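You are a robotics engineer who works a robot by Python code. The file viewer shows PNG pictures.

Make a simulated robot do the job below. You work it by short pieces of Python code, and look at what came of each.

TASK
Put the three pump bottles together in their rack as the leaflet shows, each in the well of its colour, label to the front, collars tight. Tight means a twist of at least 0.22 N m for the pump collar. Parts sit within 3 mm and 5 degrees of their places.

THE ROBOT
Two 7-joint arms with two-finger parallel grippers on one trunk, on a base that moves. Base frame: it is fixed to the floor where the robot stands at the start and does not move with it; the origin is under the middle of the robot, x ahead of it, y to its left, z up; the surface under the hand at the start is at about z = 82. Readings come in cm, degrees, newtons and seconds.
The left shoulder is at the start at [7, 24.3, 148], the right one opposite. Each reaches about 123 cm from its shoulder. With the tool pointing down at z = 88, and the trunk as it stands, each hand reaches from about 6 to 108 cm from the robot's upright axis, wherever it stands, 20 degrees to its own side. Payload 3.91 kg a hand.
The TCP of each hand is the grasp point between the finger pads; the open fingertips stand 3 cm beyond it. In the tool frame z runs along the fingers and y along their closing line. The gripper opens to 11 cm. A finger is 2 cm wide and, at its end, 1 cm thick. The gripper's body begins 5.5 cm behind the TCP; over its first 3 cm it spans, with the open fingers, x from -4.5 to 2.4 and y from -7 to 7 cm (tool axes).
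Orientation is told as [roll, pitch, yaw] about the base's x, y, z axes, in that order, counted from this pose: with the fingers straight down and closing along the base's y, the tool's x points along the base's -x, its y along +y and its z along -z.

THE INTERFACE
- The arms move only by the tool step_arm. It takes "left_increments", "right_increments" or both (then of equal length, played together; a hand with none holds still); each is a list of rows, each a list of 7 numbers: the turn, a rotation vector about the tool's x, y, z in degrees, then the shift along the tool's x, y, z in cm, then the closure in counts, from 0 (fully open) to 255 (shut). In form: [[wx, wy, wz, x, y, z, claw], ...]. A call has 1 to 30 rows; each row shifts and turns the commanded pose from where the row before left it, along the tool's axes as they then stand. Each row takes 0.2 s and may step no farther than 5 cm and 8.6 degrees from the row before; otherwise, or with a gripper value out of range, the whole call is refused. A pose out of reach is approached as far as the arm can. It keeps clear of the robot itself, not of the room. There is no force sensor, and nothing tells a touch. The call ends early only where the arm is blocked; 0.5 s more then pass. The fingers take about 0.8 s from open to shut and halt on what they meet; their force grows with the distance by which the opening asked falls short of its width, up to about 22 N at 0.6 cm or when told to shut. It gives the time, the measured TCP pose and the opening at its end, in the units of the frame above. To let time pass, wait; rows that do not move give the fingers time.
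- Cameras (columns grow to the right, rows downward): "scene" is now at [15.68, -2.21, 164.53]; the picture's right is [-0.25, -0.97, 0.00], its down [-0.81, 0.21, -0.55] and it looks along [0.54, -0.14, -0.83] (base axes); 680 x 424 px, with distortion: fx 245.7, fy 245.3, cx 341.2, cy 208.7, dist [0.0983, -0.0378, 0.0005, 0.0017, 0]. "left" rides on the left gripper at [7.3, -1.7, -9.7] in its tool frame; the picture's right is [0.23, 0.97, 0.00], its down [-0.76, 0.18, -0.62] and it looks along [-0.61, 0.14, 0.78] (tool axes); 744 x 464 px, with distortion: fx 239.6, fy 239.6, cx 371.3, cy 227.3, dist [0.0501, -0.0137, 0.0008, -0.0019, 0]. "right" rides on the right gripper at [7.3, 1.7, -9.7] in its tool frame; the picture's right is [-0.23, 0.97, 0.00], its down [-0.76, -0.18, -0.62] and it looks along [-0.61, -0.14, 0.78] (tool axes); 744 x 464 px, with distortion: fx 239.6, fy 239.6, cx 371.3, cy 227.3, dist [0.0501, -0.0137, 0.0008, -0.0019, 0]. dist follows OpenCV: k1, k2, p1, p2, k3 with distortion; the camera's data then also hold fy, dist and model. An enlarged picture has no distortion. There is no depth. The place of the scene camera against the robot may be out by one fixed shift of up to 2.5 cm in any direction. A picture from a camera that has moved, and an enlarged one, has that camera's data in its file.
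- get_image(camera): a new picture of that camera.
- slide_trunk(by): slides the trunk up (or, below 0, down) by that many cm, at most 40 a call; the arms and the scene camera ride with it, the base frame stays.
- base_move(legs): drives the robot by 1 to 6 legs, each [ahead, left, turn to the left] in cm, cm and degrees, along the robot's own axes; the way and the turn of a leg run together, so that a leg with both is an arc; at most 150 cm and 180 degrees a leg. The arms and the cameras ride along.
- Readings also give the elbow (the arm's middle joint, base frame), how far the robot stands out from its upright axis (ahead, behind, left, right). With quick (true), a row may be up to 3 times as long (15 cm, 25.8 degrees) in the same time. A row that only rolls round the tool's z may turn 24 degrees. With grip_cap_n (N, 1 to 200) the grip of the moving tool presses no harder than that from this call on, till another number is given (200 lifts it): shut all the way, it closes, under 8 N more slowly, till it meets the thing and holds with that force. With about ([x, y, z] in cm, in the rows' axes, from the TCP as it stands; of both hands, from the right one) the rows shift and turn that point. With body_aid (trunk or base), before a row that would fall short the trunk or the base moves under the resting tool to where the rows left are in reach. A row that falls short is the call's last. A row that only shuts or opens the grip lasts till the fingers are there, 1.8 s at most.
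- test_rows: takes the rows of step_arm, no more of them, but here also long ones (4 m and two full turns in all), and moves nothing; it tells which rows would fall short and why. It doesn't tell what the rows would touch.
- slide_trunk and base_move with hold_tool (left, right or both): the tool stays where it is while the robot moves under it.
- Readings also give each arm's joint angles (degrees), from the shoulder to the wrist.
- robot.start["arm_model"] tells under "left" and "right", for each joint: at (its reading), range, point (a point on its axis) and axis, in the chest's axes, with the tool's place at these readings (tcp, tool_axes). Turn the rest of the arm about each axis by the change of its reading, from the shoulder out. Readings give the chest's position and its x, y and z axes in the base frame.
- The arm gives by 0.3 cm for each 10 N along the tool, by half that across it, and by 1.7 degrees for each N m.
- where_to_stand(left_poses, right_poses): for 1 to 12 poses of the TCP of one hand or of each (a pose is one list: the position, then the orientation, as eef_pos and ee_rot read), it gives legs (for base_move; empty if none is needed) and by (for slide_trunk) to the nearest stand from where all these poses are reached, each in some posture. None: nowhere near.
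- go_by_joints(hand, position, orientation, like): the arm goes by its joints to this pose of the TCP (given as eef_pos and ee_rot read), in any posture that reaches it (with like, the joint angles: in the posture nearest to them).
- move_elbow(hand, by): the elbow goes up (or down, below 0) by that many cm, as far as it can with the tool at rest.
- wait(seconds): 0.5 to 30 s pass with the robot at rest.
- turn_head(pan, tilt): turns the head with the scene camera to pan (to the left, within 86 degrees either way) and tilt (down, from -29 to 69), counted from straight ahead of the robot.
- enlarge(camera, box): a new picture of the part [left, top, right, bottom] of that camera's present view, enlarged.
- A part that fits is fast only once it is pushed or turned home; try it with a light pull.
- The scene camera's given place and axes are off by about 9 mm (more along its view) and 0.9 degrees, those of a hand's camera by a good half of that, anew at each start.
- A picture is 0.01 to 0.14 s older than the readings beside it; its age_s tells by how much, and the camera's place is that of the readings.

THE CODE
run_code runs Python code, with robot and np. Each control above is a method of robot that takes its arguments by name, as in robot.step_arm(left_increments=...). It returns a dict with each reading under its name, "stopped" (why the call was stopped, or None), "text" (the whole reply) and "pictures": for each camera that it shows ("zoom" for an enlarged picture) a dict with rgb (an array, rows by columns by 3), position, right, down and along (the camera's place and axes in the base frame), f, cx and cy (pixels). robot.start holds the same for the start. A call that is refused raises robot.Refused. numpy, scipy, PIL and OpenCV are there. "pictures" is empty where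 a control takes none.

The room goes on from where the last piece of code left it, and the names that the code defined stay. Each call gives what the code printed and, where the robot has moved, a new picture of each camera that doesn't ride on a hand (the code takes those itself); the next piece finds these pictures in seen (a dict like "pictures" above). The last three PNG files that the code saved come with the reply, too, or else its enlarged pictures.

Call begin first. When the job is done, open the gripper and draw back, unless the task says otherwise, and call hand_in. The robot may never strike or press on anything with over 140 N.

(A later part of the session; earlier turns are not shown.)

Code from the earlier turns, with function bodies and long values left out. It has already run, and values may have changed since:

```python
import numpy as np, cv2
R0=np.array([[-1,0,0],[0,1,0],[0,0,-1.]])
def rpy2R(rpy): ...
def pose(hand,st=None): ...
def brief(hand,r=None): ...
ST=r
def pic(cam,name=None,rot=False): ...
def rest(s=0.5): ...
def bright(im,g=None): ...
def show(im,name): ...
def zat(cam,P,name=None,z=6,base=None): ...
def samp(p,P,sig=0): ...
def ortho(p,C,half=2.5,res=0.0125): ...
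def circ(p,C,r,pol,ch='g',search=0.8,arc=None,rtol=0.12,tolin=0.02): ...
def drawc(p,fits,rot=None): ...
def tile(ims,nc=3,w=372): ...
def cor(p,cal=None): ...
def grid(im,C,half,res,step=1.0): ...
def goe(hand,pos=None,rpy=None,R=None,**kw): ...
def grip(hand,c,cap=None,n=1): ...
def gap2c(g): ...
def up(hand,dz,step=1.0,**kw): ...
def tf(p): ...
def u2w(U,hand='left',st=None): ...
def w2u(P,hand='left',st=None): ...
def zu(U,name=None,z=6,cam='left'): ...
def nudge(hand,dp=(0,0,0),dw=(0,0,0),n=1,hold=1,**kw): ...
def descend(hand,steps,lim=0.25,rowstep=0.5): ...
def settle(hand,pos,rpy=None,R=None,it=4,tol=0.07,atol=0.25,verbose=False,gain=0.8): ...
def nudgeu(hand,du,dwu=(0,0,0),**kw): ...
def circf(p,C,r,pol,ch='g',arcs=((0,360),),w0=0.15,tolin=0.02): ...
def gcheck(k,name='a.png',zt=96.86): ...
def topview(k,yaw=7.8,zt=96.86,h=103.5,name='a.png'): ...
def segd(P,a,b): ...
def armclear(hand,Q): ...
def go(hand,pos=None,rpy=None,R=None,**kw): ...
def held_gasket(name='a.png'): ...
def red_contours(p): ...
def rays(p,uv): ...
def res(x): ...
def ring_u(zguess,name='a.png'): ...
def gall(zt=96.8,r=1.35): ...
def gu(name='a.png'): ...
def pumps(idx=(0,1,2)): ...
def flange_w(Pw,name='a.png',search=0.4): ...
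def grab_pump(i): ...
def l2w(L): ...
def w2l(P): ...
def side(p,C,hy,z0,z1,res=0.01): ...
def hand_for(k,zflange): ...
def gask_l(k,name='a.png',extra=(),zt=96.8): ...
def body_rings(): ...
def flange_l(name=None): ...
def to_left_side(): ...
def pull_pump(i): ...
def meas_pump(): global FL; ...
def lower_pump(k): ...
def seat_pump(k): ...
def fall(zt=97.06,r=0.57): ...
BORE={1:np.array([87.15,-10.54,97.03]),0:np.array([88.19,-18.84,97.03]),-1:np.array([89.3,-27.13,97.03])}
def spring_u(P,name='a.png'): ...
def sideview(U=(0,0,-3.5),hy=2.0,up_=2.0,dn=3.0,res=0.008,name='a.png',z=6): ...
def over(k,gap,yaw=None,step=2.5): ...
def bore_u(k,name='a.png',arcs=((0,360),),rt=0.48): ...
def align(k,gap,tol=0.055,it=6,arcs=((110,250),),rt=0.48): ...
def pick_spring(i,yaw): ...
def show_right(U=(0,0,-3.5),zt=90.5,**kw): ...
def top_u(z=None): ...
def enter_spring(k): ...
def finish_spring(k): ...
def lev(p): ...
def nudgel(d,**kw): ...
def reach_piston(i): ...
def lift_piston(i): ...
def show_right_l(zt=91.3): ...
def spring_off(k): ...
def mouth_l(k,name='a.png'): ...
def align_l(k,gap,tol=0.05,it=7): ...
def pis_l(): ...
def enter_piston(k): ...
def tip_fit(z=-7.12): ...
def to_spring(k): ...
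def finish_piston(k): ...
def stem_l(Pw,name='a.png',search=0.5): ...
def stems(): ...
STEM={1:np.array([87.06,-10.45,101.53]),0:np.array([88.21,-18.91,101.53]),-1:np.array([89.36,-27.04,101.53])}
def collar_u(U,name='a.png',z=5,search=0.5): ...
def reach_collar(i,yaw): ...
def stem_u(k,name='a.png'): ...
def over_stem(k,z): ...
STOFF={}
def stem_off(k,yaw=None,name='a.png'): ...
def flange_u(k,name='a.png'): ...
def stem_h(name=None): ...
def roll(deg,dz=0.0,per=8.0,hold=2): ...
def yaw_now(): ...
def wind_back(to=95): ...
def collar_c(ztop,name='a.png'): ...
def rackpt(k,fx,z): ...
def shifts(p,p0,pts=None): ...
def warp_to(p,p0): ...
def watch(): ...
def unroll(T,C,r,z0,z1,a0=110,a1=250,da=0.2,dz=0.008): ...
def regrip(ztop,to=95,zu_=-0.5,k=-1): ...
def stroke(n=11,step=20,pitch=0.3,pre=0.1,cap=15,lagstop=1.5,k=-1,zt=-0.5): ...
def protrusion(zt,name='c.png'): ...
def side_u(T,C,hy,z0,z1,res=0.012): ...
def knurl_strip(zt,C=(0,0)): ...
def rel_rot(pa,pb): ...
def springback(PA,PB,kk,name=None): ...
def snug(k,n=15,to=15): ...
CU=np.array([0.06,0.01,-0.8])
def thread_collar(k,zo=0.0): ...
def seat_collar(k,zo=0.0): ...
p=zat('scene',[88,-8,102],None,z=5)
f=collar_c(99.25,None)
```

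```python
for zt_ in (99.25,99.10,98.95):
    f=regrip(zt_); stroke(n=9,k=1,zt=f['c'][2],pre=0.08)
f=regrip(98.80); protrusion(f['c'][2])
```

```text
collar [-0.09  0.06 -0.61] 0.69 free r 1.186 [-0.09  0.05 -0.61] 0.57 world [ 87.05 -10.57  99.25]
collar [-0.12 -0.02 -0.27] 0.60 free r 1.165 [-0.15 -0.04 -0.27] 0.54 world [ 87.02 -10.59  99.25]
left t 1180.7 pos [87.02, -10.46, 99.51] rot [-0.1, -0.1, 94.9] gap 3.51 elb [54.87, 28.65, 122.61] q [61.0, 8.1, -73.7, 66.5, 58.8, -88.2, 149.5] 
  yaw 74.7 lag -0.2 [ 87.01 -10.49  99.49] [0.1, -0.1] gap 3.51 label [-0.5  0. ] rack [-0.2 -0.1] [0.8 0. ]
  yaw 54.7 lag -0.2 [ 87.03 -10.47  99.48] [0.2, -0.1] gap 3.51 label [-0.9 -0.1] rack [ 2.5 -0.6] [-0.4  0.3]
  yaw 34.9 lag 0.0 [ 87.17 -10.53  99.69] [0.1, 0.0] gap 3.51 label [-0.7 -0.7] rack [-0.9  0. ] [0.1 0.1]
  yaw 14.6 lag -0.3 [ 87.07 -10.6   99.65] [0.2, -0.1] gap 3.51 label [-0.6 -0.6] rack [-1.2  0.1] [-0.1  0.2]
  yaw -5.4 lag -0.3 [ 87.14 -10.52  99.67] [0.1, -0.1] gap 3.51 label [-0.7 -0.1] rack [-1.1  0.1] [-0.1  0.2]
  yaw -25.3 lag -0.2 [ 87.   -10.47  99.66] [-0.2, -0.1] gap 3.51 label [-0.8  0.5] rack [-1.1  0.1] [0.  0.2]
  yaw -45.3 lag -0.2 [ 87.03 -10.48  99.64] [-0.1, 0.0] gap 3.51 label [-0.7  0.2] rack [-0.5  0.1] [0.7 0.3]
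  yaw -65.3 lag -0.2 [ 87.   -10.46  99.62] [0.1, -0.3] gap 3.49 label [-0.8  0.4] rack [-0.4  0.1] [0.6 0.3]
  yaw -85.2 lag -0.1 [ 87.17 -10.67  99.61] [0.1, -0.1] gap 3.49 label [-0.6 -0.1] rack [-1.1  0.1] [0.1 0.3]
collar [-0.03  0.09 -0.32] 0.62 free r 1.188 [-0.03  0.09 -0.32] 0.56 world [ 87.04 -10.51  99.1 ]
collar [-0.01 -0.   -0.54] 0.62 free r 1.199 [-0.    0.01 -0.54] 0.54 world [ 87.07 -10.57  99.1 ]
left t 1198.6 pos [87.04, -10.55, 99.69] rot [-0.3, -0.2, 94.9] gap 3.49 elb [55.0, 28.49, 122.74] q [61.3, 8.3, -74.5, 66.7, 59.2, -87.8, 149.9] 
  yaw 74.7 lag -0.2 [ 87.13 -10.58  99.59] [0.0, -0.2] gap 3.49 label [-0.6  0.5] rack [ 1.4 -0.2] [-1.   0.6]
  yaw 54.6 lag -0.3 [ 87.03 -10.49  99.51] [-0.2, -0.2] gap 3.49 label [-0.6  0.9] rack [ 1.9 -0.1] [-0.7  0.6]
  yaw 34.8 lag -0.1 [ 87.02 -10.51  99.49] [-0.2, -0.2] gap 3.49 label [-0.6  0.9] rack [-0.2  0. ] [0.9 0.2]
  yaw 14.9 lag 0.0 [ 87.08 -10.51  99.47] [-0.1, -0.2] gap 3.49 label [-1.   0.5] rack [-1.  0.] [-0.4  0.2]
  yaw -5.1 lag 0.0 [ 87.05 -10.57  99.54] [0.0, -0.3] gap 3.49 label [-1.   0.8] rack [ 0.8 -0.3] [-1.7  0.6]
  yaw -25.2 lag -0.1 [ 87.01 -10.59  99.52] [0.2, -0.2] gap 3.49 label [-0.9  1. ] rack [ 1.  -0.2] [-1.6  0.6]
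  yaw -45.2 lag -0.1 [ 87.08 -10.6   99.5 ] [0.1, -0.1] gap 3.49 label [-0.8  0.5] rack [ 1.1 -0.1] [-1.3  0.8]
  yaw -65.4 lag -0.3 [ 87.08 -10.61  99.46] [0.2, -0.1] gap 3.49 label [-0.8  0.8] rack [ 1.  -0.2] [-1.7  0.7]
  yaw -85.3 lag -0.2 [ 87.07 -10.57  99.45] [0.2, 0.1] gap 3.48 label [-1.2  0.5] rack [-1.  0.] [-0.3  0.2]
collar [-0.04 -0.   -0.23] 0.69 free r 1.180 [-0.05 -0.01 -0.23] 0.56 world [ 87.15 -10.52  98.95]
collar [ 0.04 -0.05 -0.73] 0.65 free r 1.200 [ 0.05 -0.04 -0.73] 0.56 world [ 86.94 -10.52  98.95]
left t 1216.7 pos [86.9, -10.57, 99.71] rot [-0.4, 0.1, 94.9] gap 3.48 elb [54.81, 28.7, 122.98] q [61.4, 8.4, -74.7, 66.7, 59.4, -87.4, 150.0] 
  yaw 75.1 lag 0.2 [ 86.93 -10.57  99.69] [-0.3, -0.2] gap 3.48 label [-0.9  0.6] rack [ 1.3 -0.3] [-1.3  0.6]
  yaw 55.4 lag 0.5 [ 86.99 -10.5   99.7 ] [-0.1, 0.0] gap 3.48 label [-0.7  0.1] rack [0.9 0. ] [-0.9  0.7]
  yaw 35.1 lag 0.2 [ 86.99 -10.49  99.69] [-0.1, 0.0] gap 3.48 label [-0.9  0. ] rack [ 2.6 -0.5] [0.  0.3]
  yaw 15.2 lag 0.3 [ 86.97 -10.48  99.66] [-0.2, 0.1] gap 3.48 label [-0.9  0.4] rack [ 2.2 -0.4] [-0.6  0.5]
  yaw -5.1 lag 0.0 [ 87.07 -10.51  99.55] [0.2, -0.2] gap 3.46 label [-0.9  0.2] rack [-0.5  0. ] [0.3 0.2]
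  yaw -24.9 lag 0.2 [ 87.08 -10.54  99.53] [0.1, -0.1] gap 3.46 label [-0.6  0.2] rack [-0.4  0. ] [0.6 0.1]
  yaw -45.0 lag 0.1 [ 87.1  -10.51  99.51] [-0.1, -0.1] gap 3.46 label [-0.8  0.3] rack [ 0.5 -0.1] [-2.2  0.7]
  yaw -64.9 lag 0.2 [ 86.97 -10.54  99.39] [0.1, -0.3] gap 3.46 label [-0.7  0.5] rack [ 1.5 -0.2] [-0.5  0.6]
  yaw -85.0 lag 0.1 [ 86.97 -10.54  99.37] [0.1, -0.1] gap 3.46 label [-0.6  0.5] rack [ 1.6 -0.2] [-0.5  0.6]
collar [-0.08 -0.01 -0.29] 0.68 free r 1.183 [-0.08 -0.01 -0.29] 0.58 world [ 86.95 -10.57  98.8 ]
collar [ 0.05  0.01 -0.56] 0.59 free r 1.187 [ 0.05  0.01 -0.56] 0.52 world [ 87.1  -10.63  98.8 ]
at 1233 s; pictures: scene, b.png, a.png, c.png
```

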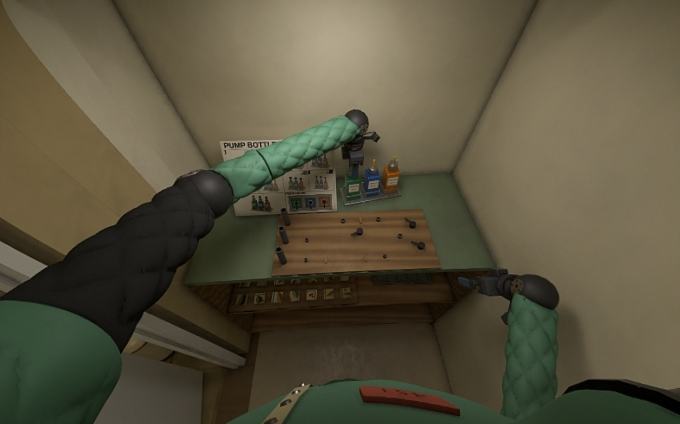

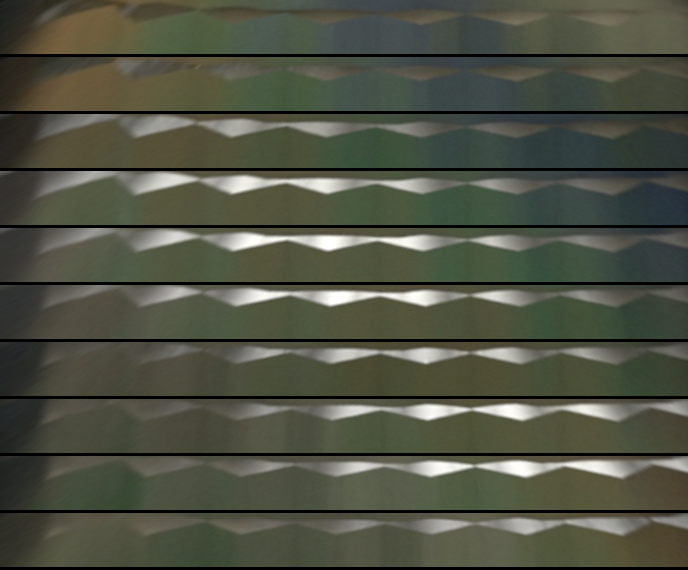

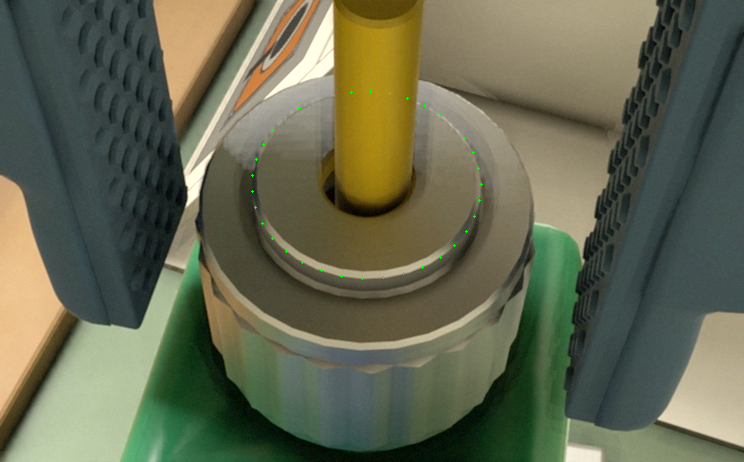

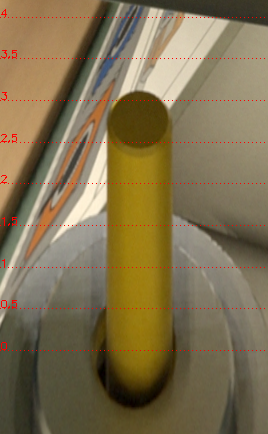

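```python
stroke(n=9,k=1,zt=f['c'][2],pre=0.05)
f=regrip(98.66); protrusion(f['c'][2])
stroke(n=9,k=1,zt=f['c'][2],pre=0.05)
```

```text
left t 1234.3 pos [87.1, -10.68, 99.36] rot [-0.3, -0.1, 94.8] gap 3.45 elb [55.0, 28.21, 122.93] q [61.5, 8.2, -75.0, 66.3, 59.6, -87.3, 149.9] 
  yaw 74.9 lag 0.1 [ 87.07 -10.68  99.34] [-0.2, 0.0] gap 3.45 label [-0.9  0.6] rack [ 0.8 -0.1] [-2.   0.7]
  yaw 55.0 lag 0.2 [ 87.07 -10.65  99.33] [-0.1, 0.0] gap 3.45 label [-0.7  0.3] rack [ 1.1 -0.2] [-1.8  0.6]
  yaw 35.0 lag 0.2 [ 87.09 -10.56  99.38] [-0.1, -0.1] gap 3.45 label [-0.7  0.2] rack [ 0.3 -0. ] [1.  0.1]
  yaw 14.9 lag 0.1 [ 87.05 -10.52  99.35] [-0.1, -0.1] gap 3.45 label [-0.8  0.4] rack [-1.3  0.2] [-0.2  0.2]
  yaw -5.1 lag 0.1 [ 86.9  -10.51  99.26] [0.0, -0.2] gap 3.45 label [-0.9  0.1] rack [-0.9  0.1] [0.1 0.2]
  yaw -25.2 lag 0.0 [ 86.91 -10.52  99.24] [0.0, -0.1] gap 3.45 label [-0.5  0.1] rack [-0.7  0.2] [0.3 0.3]
  yaw -45.3 lag -0.1 [ 86.9  -10.48  99.22] [0.0, -0.3] gap 3.45 label [-0.6  0.5] rack [ 1.5 -0.2] [-0.9  0.6]
  yaw -65.0 lag 0.2 [ 87.01 -10.64  99.17] [-0.1, 0.2] gap 3.45 label [ 0.3 -0.2] rack [0.4 0. ] [-2.1  0.8]
  yaw -85.0 lag 0.2 [ 87.04 -10.67  99.15] [0.0, 0.2] gap 3.45 label [ 0.3 -0.2] rack [0.1 0. ] [-2.4  1. ]
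collar [ 0.11 -0.07 -0.5 ] 0.64 free r 1.207 [ 0.12 -0.05 -0.5 ] 0.57 world [ 86.97 -10.49  98.66]
collar [-0.12 -0.03 -0.31] 0.71 free r 1.182 [-0.12 -0.03 -0.31] 0.58 world [ 87.08 -10.58  98.66]
left t 1251.5 pos [87.04, -10.48, 98.96] rot [-0.2, -0.2, 95.3] gap 3.45 elb [55.11, 28.47, 123.07] q [61.5, 8.3, -75.4, 66.1, 59.9, -86.9, 150.1] 
  yaw 75.1 lag -0.2 [ 87.07 -10.48  98.94] [-0.1, -0.1] gap 3.45 label [-0.6  0.1] rack [-0.3  0.1] [0.7 0.3]
  yaw 55.0 lag -0.3 [ 87.07 -10.46  98.92] [-0.2, -0.2] gap 3.45 label [-0.9  0.3] rack [ 2.3 -0.5] [-0.4  0.4]
  yaw 35.0 lag -0.3 [ 87.04 -10.51  99.03] [-0.1, 0.1] gap 3.45 label [-0.7  0.1] rack [0.5 0. ] [-2.   0.7]
  yaw 14.9 lag -0.4 [ 86.99 -10.53  99.01] [-0.1, -0.1] gap 3.45 label [-0.8  0.5] rack [ 2.4 -0.5] [-0.3  0.4]
  yaw -5.0 lag -0.3 [ 87.02 -10.5   99.  ] [-0.3, -0.2] gap 3.45 label [-1.2  0.3] rack [ 2.3 -0.4] [-0.5  0.4]
  yaw -25.1 lag -0.4 [ 87.   -10.51  98.98] [-0.1, 0.0] gap 3.45 label [-1.   0.4] rack [ 1.2 -0.1] [-0.8  0.7]
  yaw -45.1 lag -0.4 [ 87.05 -10.65  98.84] [0.0, -0.2] gap 3.45 label [-1.2  0.6] rack [ 0.7 -0.1] [-2.3  0.8]
  yaw -65.1 lag -0.4 [ 87.05 -10.69  98.82] [0.2, -0.1] gap 3.45 label [-0.8  0.4] rack [ 0.4 -0.1] [-2.3  0.7]
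  yaw -84.9 lag -0.2 [ 87.08 -10.68  98.81] [-0.1, -0.1] gap 3.45 label [-0.8 -0.1] rack [0.5 0. ] [-2.1  0.7]
at 1262 s; pictures: scene, a.png, c.png, b.png
```

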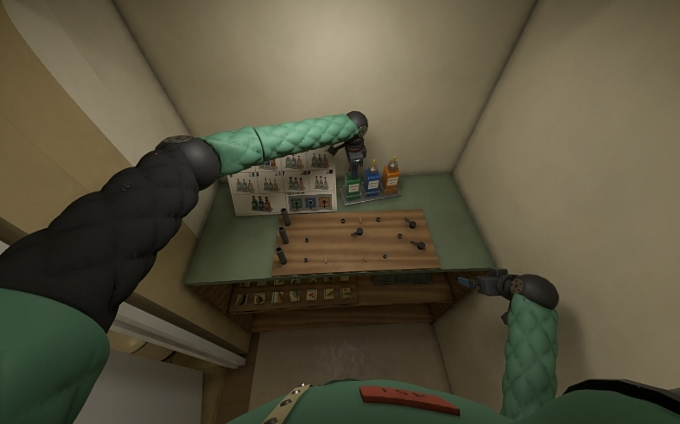

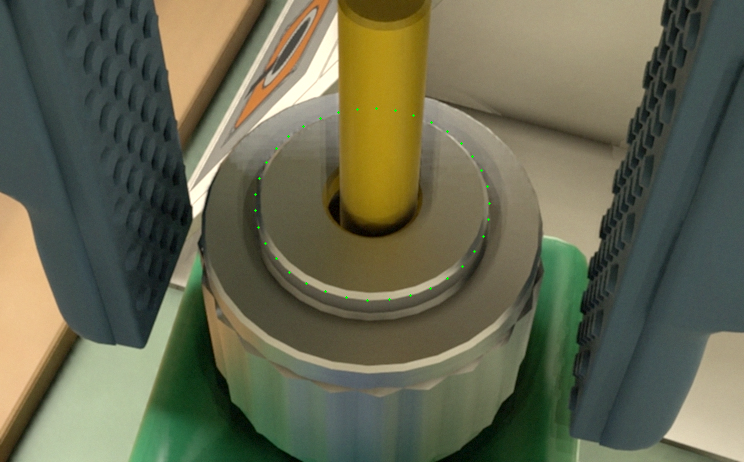

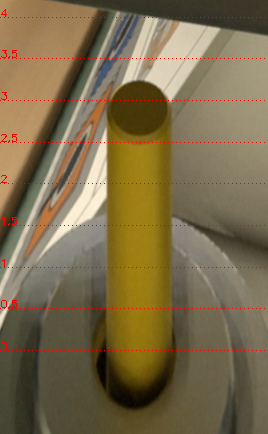

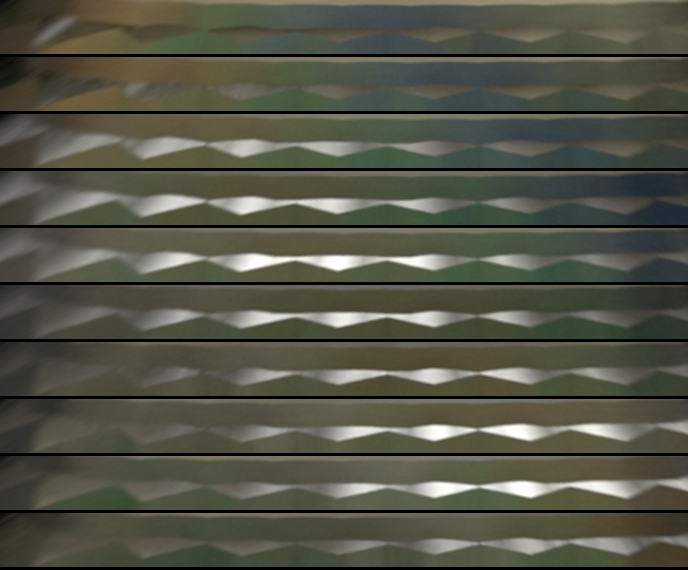

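```python
x=snug(1,n=20,to=35)
f=collar_c(98.55,None); protrusion(f['c'][2])
```

```text
collar [-0.09  0.03 -0.14] 0.61 free r 1.171 [-0.11  0.02 -0.14] 0.67 world [ 86.99 -10.58  98.55]
collar [ 0.08  0.09 -0.69] 0.69 free r 1.188 [ 0.08  0.09 -0.69] 0.69 world [ 87.1  -10.52  98.55]
left t 1268.7 pos [87.12, -10.62, 99.24] rot [0.3, -0.2, 34.9] gap 3.45 elb [56.41, 28.74, 125.91] q [65.1, 8.8, -81.7, 65.8, 65.4, -83.6, 91.5] 
  yaw 31.2 lag 0.3 [ 87.   -10.55  99.14] [-0.1, -0.3] gap 3.45 label [-0.8  0.3] rack [ 1.6 -0.2] [-0.8  0.5]
  yaw 27.3 lag 0.4 [ 87.01 -10.53  99.14] [0.0, -0.1] gap 3.45 label [-0.8  0.2] rack [ 1.5 -0.3] [-0.8  0.5]
  yaw 23.3 lag 0.4 [ 87.03 -10.52  99.14] [-0.1, 0.0] gap 3.45 label [-0.7  0. ] rack [0.5 0. ] [-1.9  0.8]
  yaw 19.5 lag 0.6 [ 87.04 -10.51  99.14] [-0.1, 0.1] gap 3.45 label [-0.8 -0.1] rack [0.4 0. ] [-2.1  0.8]
  yaw 15.2 lag 0.3 [ 86.99 -10.51  99.13] [0.0, -0.2] gap 3.45 label [-0.9  0.4] rack [0.4 0. ] [-2.1  0.8]
  yaw 11.7 lag 0.8 [ 86.96 -10.5   99.12] [0.0, -0.1] gap 3.45 label [-0.8  0.6] rack [ 0.7 -0.1] [-1.7  0.7]
  yaw 7.2 lag 0.3 [ 86.99 -10.5   99.12] [-0.1, 0.0] gap 3.45 label [-0.9  0.5] rack [0.4 0. ] [-2.1  0.8]
  yaw 3.7 lag 0.8 [ 86.97 -10.5   99.12] [-0.1, -0.1] gap 3.43 label [-0.8  0.4] rack [-0.9  0. ] [0.1 0.2]
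  yaw -0.5 lag 0.6 [ 87.02 -10.5   99.11] [-0.1, 0.0] gap 3.51 label [-0.9  0.4] rack [-1.  0.] [0.1 0.2]
  yaw -4.5 lag 0.6 [ 87.02 -10.51  99.1 ] [0.0, -0.3] gap 3.53 label [-0.9  0.4] rack [-1.  0.] [0.1 0.2]
  yaw -8.4 lag 0.7 [ 86.98 -10.51  99.09] [0.1, -0.2] gap 3.5 label [-0.9  0.4] rack [-1.2  0.1] [0.  0.3]
  yaw -12.3 lag 0.8 [ 86.98 -10.47  99.02] [0.0, 0.1] gap 3.55 label [-0.8  0.4] rack [-0.9  0. ] [0.2 0.2]
  yaw -16.6 lag 0.5 [ 86.93 -10.45  99.02] [0.1, -0.3] gap 3.54 label [-0.8  0.3] rack [-1.  0.] [0.2 0.2]
  yaw -20.7 lag 0.4 [ 86.94 -10.51  99.02] [0.2, -0.3] gap 3.49 label [-0.3  0.5] rack [-0.5  0.2] [0.7 0.2]
  yaw -25.0 lag 0.1 [ 86.98 -10.57  99.05] [0.3, -0.2] gap 3.43 label [-0.4  0.5] rack [ 1.5 -0.2] [-0.3  0.6]
  yaw -28.5 lag 0.6 [ 87.02 -10.57  99.05] [0.3, 0.0] gap 3.4 label [-0.3  0.5] rack [ 2.1 -0.3] [0.  0.6]
  yaw -32.6 lag 0.5 [ 86.98 -10.54  99.05] [0.2, -0.1] gap 3.41 label [-0.6  0.4] rack [ 2.  -0.4] [0.  0.4]
  yaw -36.3 lag 0.8 [ 87.02 -10.55  99.05] [0.2, -0.1] gap 3.49 label [-0.5  0.4] rack [ 2.5 -0.4] [0.3 0.3]
  yaw -40.6 lag 0.5 [ 87.05 -10.56  99.09] [0.0, 0.1] gap 3.52 label [-0.6  0.3] rack [ 2.4 -0.5] [0.1 0.3]
  yaw -44.4 lag 0.7 [ 87.03 -10.55  99.08] [0.3, -0.1] gap 3.52 label [-0.7  0.4] rack [ 2.4 -0.4] [0.1 0.4]
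left t 1283.5 pos [87.03, -10.55, 99.08] rot [0.3, -0.1, -44.4] gap 3.52 elb [57.34, 29.38, 128.56] q [69.1, 9.4, -88.8, 66.3, 71.2, -79.5, 14.0] 
left t 1285.0 pos [87.1, -10.58, 98.95] rot [0.2, -0.2, -45.0] gap 4.83 elb [57.62, 29.11, 128.76] q [69.1, 9.3, -88.9, 66.1, 71.3, -79.5, 13.4] 
hand moved: rot [ 0.04 -0.01 -0.6 ] shift [ 0.04  0.01 -0.07] n 116 med res 0.14 -> twist ~0.35 Nm
collar [-0.09 -0.05 -0.4 ] 0.59 free r 1.170 [-0.11 -0.03 -0.4 ] 0.61 world [ 87.   -10.55  98.55]
at 1285 s; pictures: scene, b.png, a.png, c.png
```

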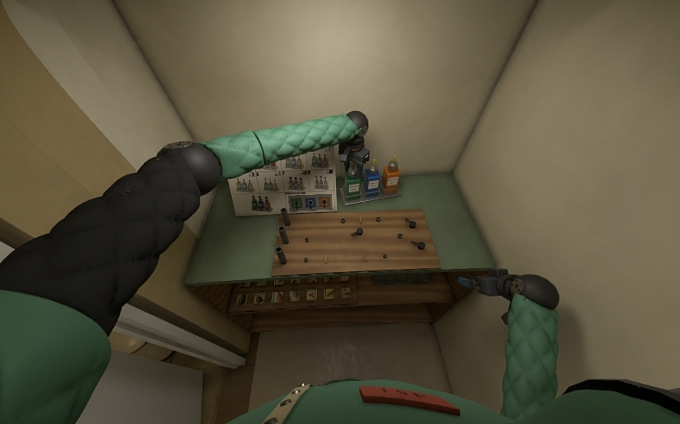

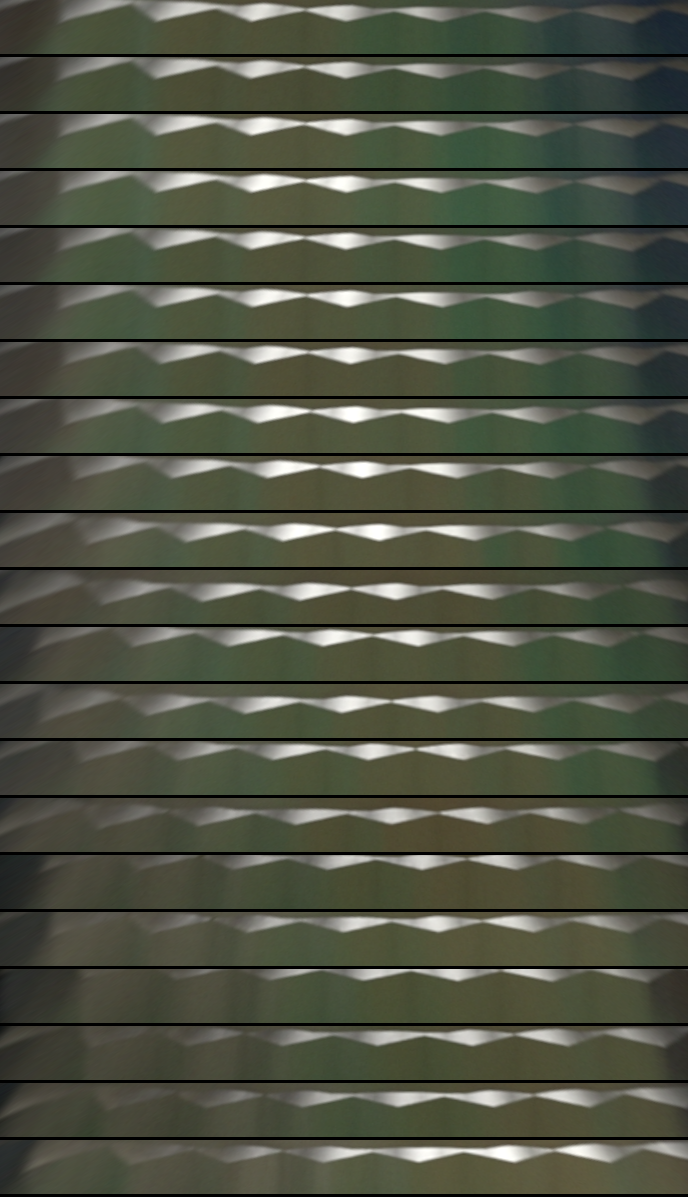

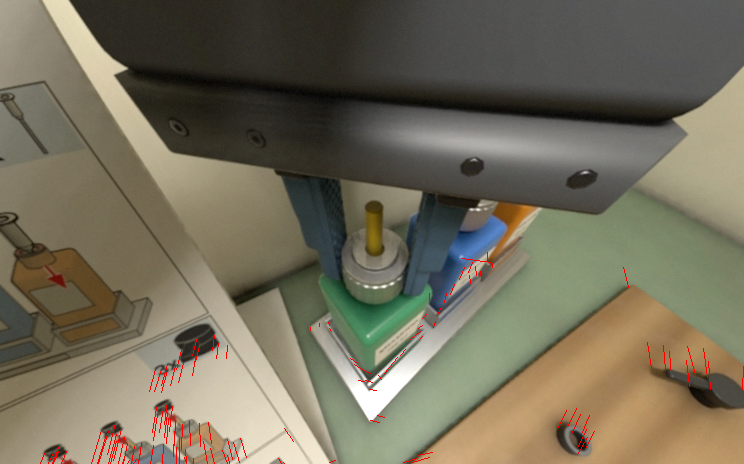

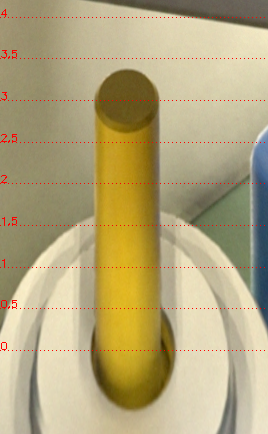

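```python
grip('left',gap2c(5.2),cap=15)
up('left',8.5)
goe('left',[76,-16,106],[0,0,0],quiet=True)
goe('left',[68,-30,95],[0,0,0],quiet=True); rest(); brief('left')
p=pic('left'); C=np.array([65,-31,85.0]); im=ortho(p,C,half=9,res=0.025); show(grid(im,C,9,0.025,2),'a.png')
p=zat('scene',[82,14,88],None,z=7); show(bright(p['rgb']),'b.png')
p=zat('scene',[88.3,-19,94],None,z=6); show(bright(p['rgb']),'c.png')
```

```text
left t 1287.9 pos [86.98, -10.58, 107.36] rot [0.2, -0.1, -45.0] gap 5.23 elb [58.36, 31.09, 133.05] q [73.6, 11.1, -87.4, 71.5, 74.3, -84.2, 15.8] 
left t 1292.4 pos [68.05, -30.14, 95.05] rot [0.0, 0.1, -0.2] gap 5.23 elb [54.46, 17.95, 122.26] q [61.6, -2.8, -90.8, 73.9, 62.3, -83.0, 78.4]
at 1292 s; pictures: scene, a.png, b.png, c.png
```

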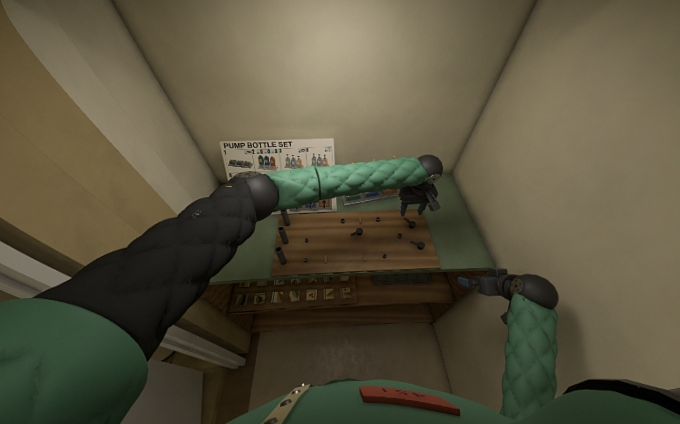

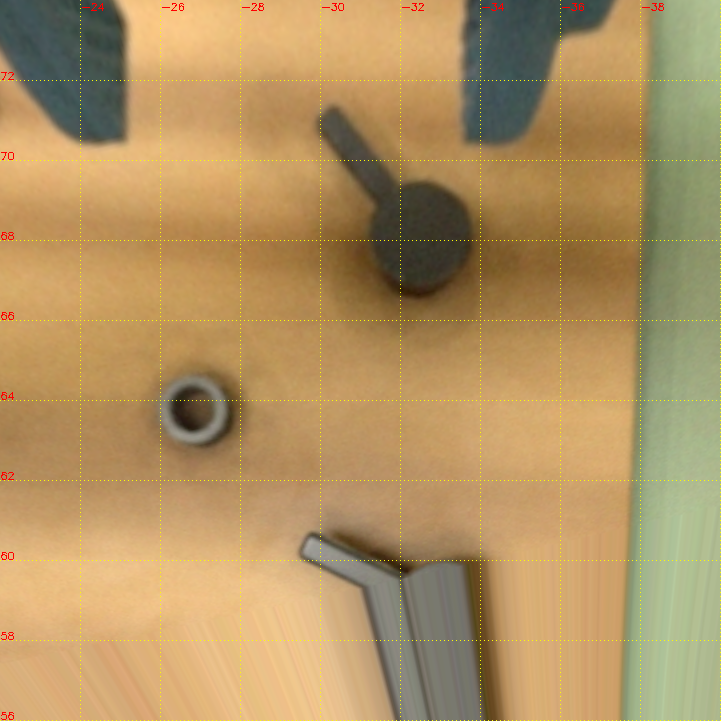

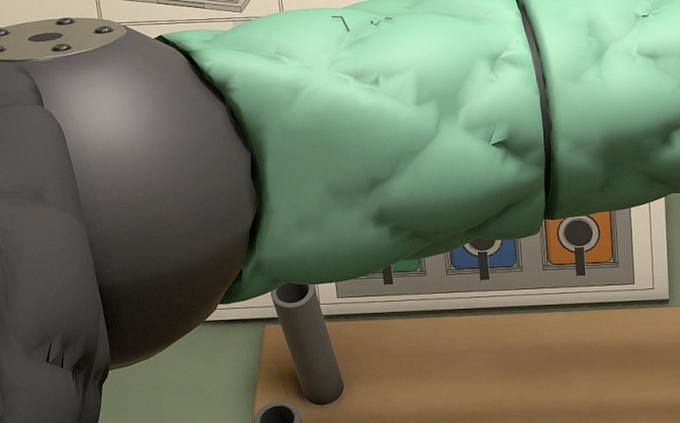

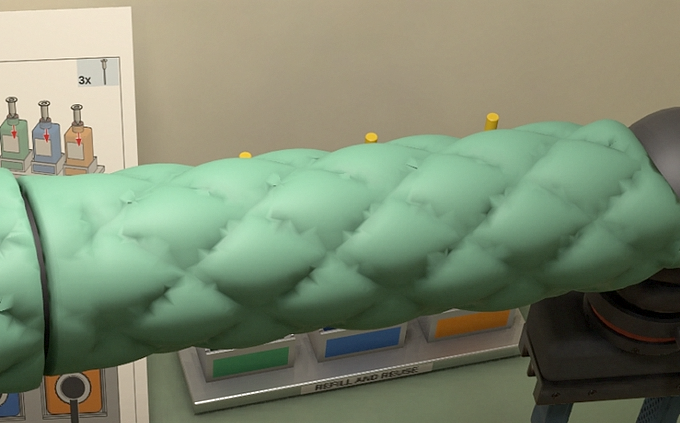

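```python
H2=np.array([68.2,-32.5,85.0])
goe('left',[75,-33,91],[0,0,-53],quiet=True) if False else None
p=zat('left',H2-[0,0,1],None,z=6); show(bright(p['rgb'][::-1,::-1]),'a.png')
goe('left',[H2[0],H2[1],92],[0,0,-53],quiet=True); rest()
p=zat('left',H2-[0,0,1],None,z=5); show(bright(p['rgb'][::-1,::-1]),'b.png'); HP1=p
goe('left',[H2[0],H2[1],92],[0,0,-143],quiet=True); rest(); brief('left')
p=zat('left',H2-[0,0,1],None,z=4); show(bright(p['rgb'][::-1,::-1]),'c.png'); HP2=p
```

```text
left t 1299.1 pos [68.26, -32.46, 91.83] rot [-0.2, -0.1, -143.2] gap 5.23 elb [56.33, 13.49, 127.8] q [68.8, -7.5, -104.6, 67.7, 74.0, -71.8, -62.6]
at 1299 s; pictures: scene, a.png, b.png, c.png
```

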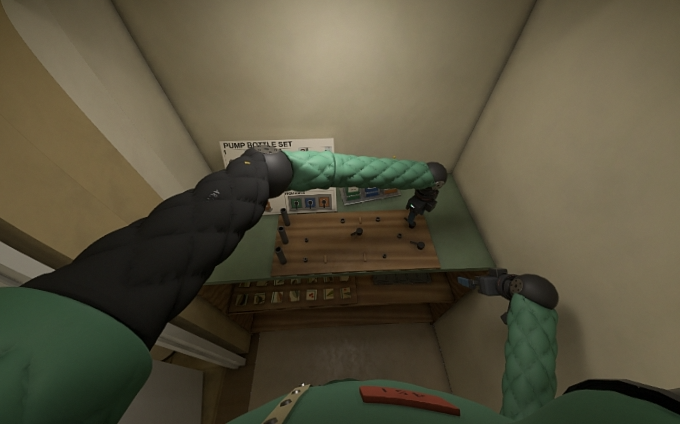

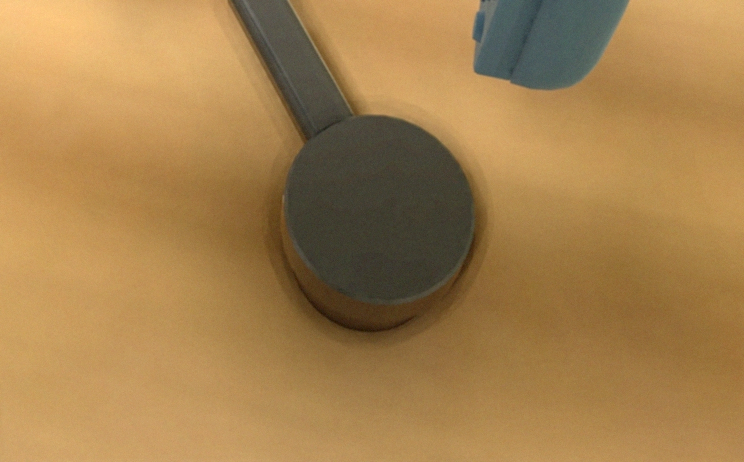

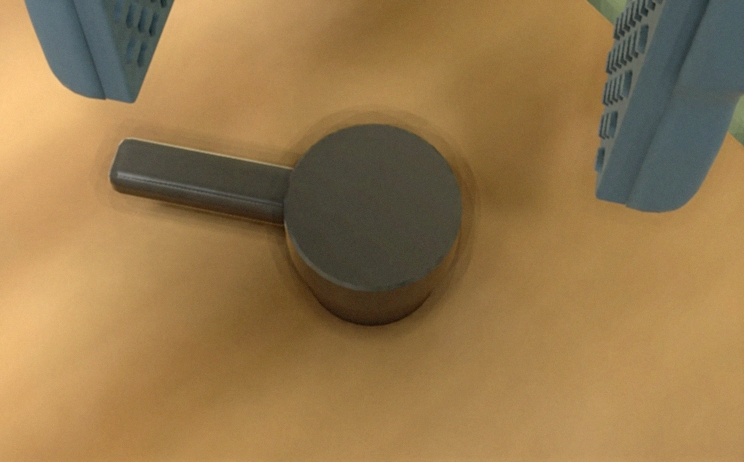

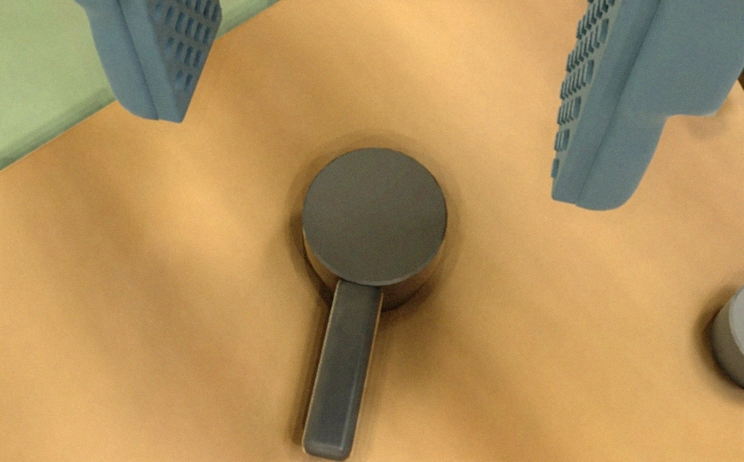

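```python
for z in (84.7,84.85,85.0,85.15):
    out=[]
    for p in (HP1,HP2):
        az=np.degrees(np.arctan2(*(H2-cor(p)['position'])[[1,0]]))
        f=circ(p,np.r_[H2[:2],z],1.27,1,'g',search=0.4,arc=(az-75,az+75),rtol=0.1); out.append(f)
    print(z,[(np.round(f['c'][:2],2),round(f['r'],3),round(f['inl'],2)) for f in out])
show(tile([grid(ortho(p,np.r_[H2[:2],84.85],half=4,res=0.015),np.r_[H2[:2],84.85],4,0.015,1) for p in (HP1,HP2)],2,534),'a.png')
```

```text
84.7 [(array([ 68.3, -32.6]), np.float64(1.331), np.float64(0.82)), (array([ 68.12, -32.5 ]), np.float64(1.322), np.float64(1.0))]
84.85 [(array([ 68.25, -32.55]), np.float64(1.321), np.float64(0.78)), (array([ 68.17, -32.45]), np.float64(1.31), np.float64(1.0))]
85.0 [(array([ 68. , -32.2]), np.float64(1.434), np.float64(0.34)), (array([ 68.21, -32.4 ]), np.float64(1.299), np.float64(0.98))]
85.15 [(array([ 68.  , -32.18]), np.float64(1.395), np.float64(0.38)), (array([ 68.26, -32.35]), np.float64(1.287), np.float64(1.0))]
at 1299 s; pictures: a.png
```

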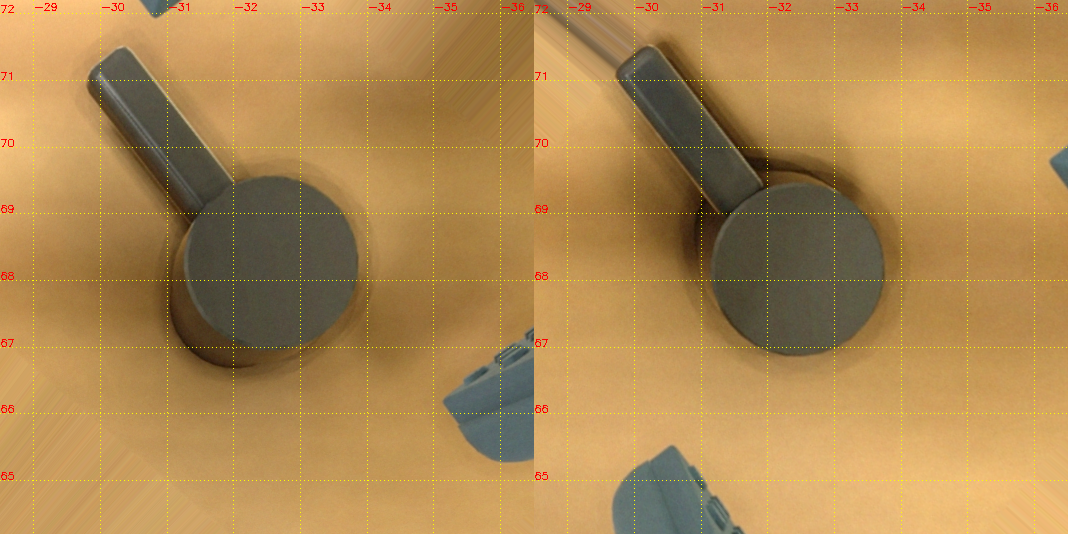

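```python
def nozzle_dir(p,C,ang,s0=1.75,s1=3.5,dzn=0.4):
    """direction of the nozzle from its two silhouette edges"""
    C=np.array(C,float)-[0,0,dzn]
    for it in range(2):
        d=np.array([np.cos(np.radians(ang)),np.sin(np.radians(ang)),0]); n=np.array([-d[1],d[0],0])
        S,Tt=np.meshgrid(np.arange(s0,s1,0.04),np.arange(-0.9,0.9,0.008),indexing='ij')
        im=samp(p,C+S[...,None]*d+Tt[...,None]*n).astype(float); g=cv2.GaussianBlur(im.max(-1),(0,0),1.5); G=np.gradient(g,axis=1); t=Tt[0]; s=S[:,0]; res=[]
        for sg in(-1,1):
            best=(-1e9,0,0)
            for sl in np.radians(np.arange(-8,8.01,0.1)):
                off=np.tan(sl)*(s-s.mean()); A=np.mean([np.interp(t+o,t,G[i]) for i,o in enumerate(off)],0)*sg; A[(t*sg<0.1)|(np.abs(t)>0.75)]=-1e9
                j=A.argmax()
                if A[j]>best[0]: best=(A[j],np.degrees(sl),t[j])
            res.append(best)
        w=np.array([r[0] for r in res]); ang+=np.dot(w,[r[1] for r in res])/w.sum()
    return ang,np.round(res,2)
def head_u(U,ang=180,name='a.png',z=3.6,search=0.4,arc=(-70,70),pol=1):
    U=np.array(U,float); p=zu(U+[-1.1,0,-0.3],None,z=z); T=tf(p)
    f=circ(T,U,1.30,pol,'g',search=search,arc=arc,rtol=0.015)
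    a,r=nozzle_dir(T,f['c'],ang); d=np.array([np.cos(np.radians(a)),np.sin(np.radians(a)),0])
    im=drawc(T,[(f['c'],f['r'])]+[(f['c']+s*d-[0,0,0.2],0.01) for s in np.arange(1.5,4,0.5)])
    if name: show(im,name)
    print('head',f['c'],'r %.3f %.2f'%(f['r'],f['inl']),'nozzle %.1f'%a,r.tolist(),'pred',U); f['ang']=a; f['T']=T; return f
H2=np.array([68.2,-32.45,84.99])
grip('left',gap2c(4.2),cap=15)
f=head_u(w2u(H2),name='a.png'); H2[:2]=u2w(f['c'])[:2]; yw=yaw_now()+f['ang']-180; print(H2,yw)
goe('left',[H2[0],H2[1],86.35],[0,0,yw],step=1); print(settle('left',[H2[0],H2[1],86.35],[0,0,yw],it=3,tol=0.12,atol=0.2))
f=head_u(w2u(H2),name='b.png')
```

```text
head [-0.06  0.03 -6.81] r 1.311 0.98 nozzle 181.1 [[2.12, -0.0, -0.38], [2.82, -0.0, 0.38]] pred [-0.11  0.12 -6.81]
[ 68.11 -32.4   84.99] -142.0146805735274
left t 1301.4 pos [68.17, -32.41, 86.26] rot [0.1, -0.1, -142.1] gap 4.23 elb [54.74, 12.56, 124.92] q [65.3, -8.8, -106.1, 62.5, 72.4, -68.5, -63.9] 
(array([-0.05,  0.01,  0.09]), array([ 0.14, -0.02,  0.09]))
head [ 0.04  0.   -1.27] r 1.313 0.96 nozzle 180.0 [[2.77, -0.0, -0.4], [4.03, -0.0, 0.37]] pred [ 0.04 -0.04 -1.27]
at 1302 s; pictures: scene, a.png, b.png
```

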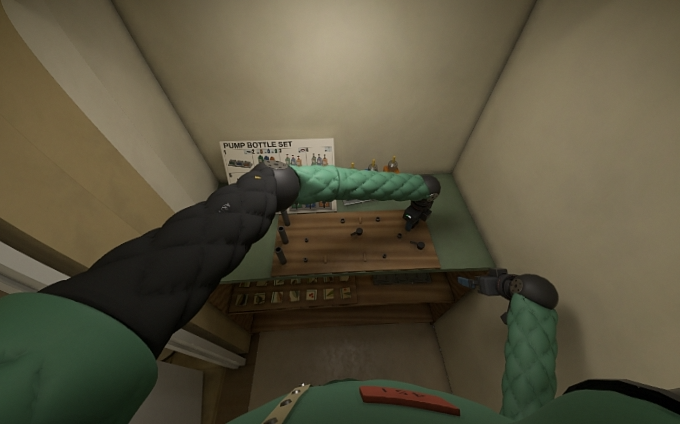

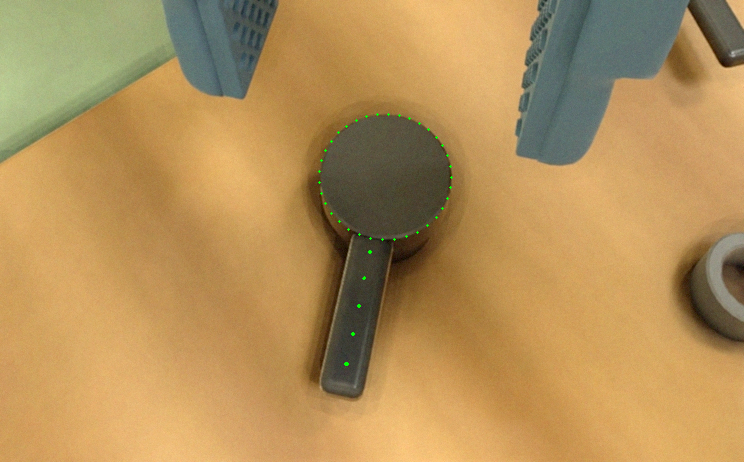

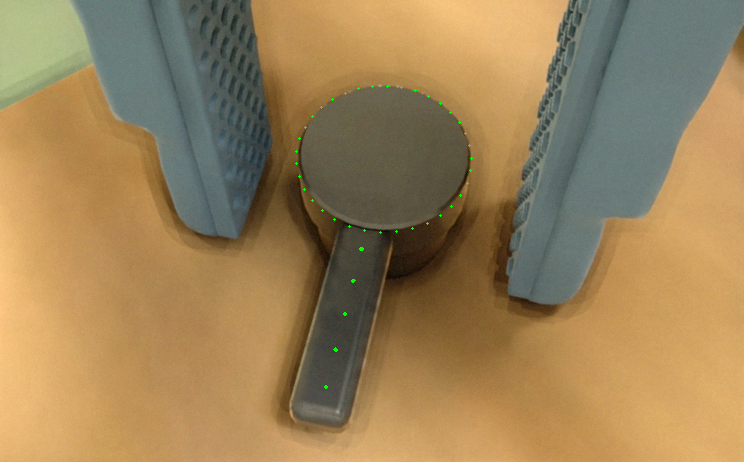

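```python
grip('left',255,cap=15); rest(); brief('left')
zt=84.99-pose('left')[0][2]
up('left',5); rest()
f=head_u([0.04,0,zt],name='b.png'); HU=f['c'].copy(); HA=f['ang']
r=show_right(U=(HU[0],HU[1],zt-1.0),zt=90.5,hy=2.5,up_=1.8,dn=2.0)
p=zat('right',u2w(HU-[0,0,1]),None,z=6); show(bright(p['rgb']),'c.png')
```

```text
left t 1303.4 pos [68.32, -32.31, 86.17] rot [0.6, -0.2, -142.1] gap 2.49 elb [54.47, 12.58, 124.95] q [65.2, -8.6, -106.0, 62.7, 72.2, -68.2, -63.9] 
left t 1304.8 pos [68.19, -32.49, 91.35] rot [0.6, -0.3, -142.1] gap 2.49 elb [56.04, 13.86, 127.47] q [68.4, -7.2, -104.6, 67.7, 73.4, -70.9, -61.7] 
head [ 0.06 -0.01 -1.18] r 1.278 0.98 nozzle 180.0 [[4.73, -0.0, -0.4], [4.51, -0.0, 0.36]] pred [ 0.04  0.   -1.18]
left t 1310.9 pos [53.98, -45.39, 90.5] rot [0.1, -0.1, -90.3] gap 2.49 elb [50.26, 3.34, 123.0] q [61.2, -18.9, -103.5, 65.5, 65.6, -76.0, 0.4] 
[ 53.97 -45.43  88.35] [ 31.86 -45.44  92.78]
at 1311 s; pictures: scene, b.png, a.png, c.png
```

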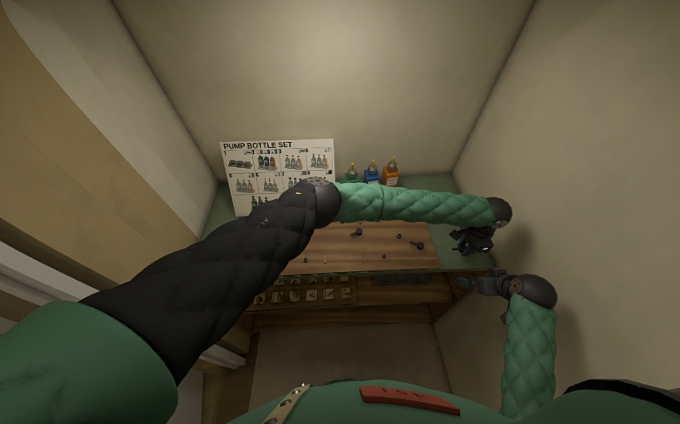

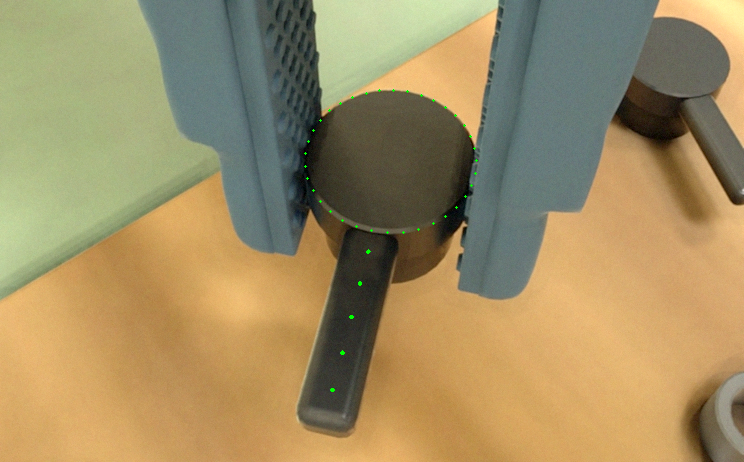

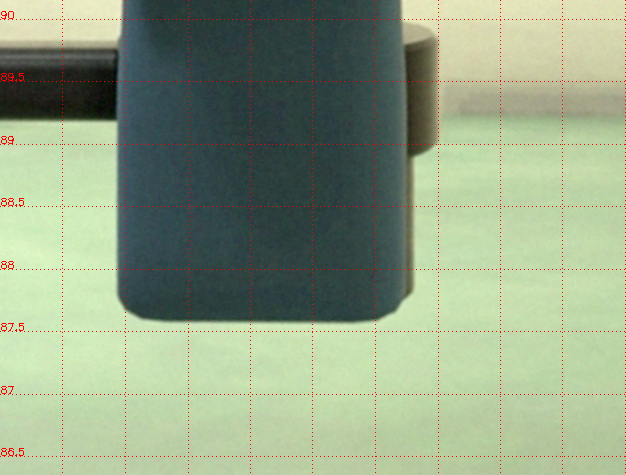

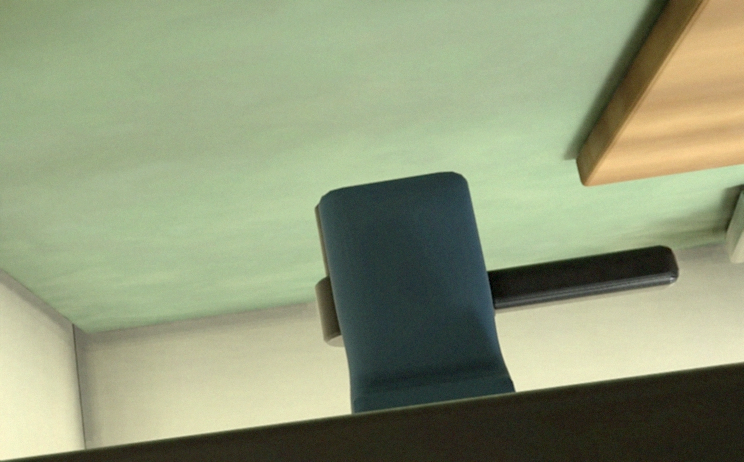

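```python
CT={k:np.r_[BORE[k][:2],98.55] for k in(-1,0,1)}
def stem_off2(k,yaw=-85,name='a.png',z=107.5):
    sh=rpy2R([0,0,yaw])@R0@np.array([6.0,1.0,0])
    goe('left',np.r_[CT[k][:2]+sh[:2],z],[0,0,yaw],quiet=True); rest()
    p=zat('left',CT[k]+[0,0,1.5],None,z=5.5); c=cor(p); az=np.degrees(np.arctan2(*(CT[k]-c['position'])[[1,0]]))
    fr=circ(p,CT[k],1.19,-1,'g',search=0.4,rtol=0.02,tolin=0.025); best=None
    for dx in(-0.15,0,0.15):
        for dy in(-0.15,0,0.15):
            f=circf(p,np.r_[fr['c'][:2],101.53]+[dx,dy,0],0.39,-1,'yel',arcs=((az-110,az+110),),w0=0.12)
            if best is None or f['inl']>best['inl']: best=f
    fs=best; STOFF[k]=fs['c'][:2]-fr['c'][:2]
    print(k,'boss',fr['c'],'r %.3f %.2f'%(fr['r'],fr['inl']),'stem',fs['c'],'%.2f'%fs['inl'],'off',STOFF[k],'cam',c['position']-CT[k]); show(drawc(p,[(fr['c'],fr['r']),(fs['c'],0.39)]),name)
    CT[k][:2]=0.5*(CT[k][:2]+fr['c'][:2]); STEM[k][:2]=CT[k][:2]+STOFF[k]
goe('left',[58,-42,98],[0,0,-88],quiet=True)
goe('left',[76,-35,107.5],[0,0,-85],quiet=True)
stem_off2(-1); brief('left')
```

```text
-1 boss [ 89.18 -27.27  98.55] r 1.187 0.79 stem [ 89.21 -27.25 101.53] 1.00 off [0.03 0.01] cam [-0.57  0.77 18.58]
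left t 1317.1 pos [90.77, -33.23, 107.52] rot [0.1, 0.2, -84.9] gap 2.49 elb [54.48, 2.13, 135.85] q [75.5, -20.5, -88.4, 27.6, 77.3, -80.9, -36.0]
at 1317 s; pictures: scene, a.png
```

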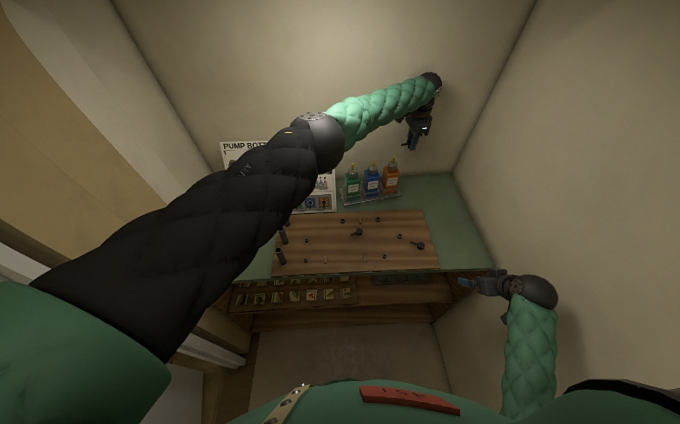

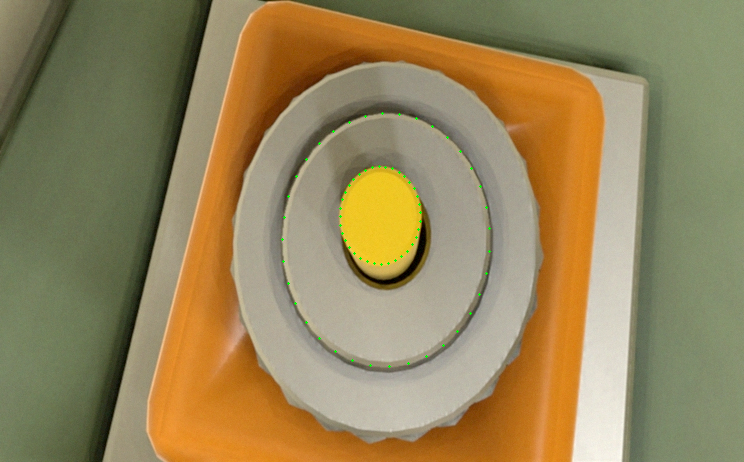

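```python
YF=7.8
def head_over(k,z):
    yw=YF+180-HA
    goe('left',np.r_[STEM[k][:2],z]-rpy2R([0,0,yw])@R0@np.r_[HU[:2],0],[0,0,yw]); rest()
goe('left',[88,-29,107.5],[0,0,YF],quiet=True)
head_over(-1,105.8)
Uc=w2u(CT[-1]); p=zu(Uc+[0,0,1.0],None,z=5); T=tf(p)
show(drawc(T,[(Uc,1.19),(Uc+[0,0,2.98],0.39)]),'a.png')
p=zat('scene',STEM[-1],None,z=12); show(bright(p['rgb']),'c.png')
```

```text
left t 1321.5 pos [88.98, -27.18, 105.79] rot [-0.1, -0.1, 7.8] gap 2.49 elb [57.55, 12.21, 132.86] q [73.2, -9.0, -87.1, 46.4, 73.8, -82.0, 63.9]
at 1322 s; pictures: scene, a.png, c.png
```

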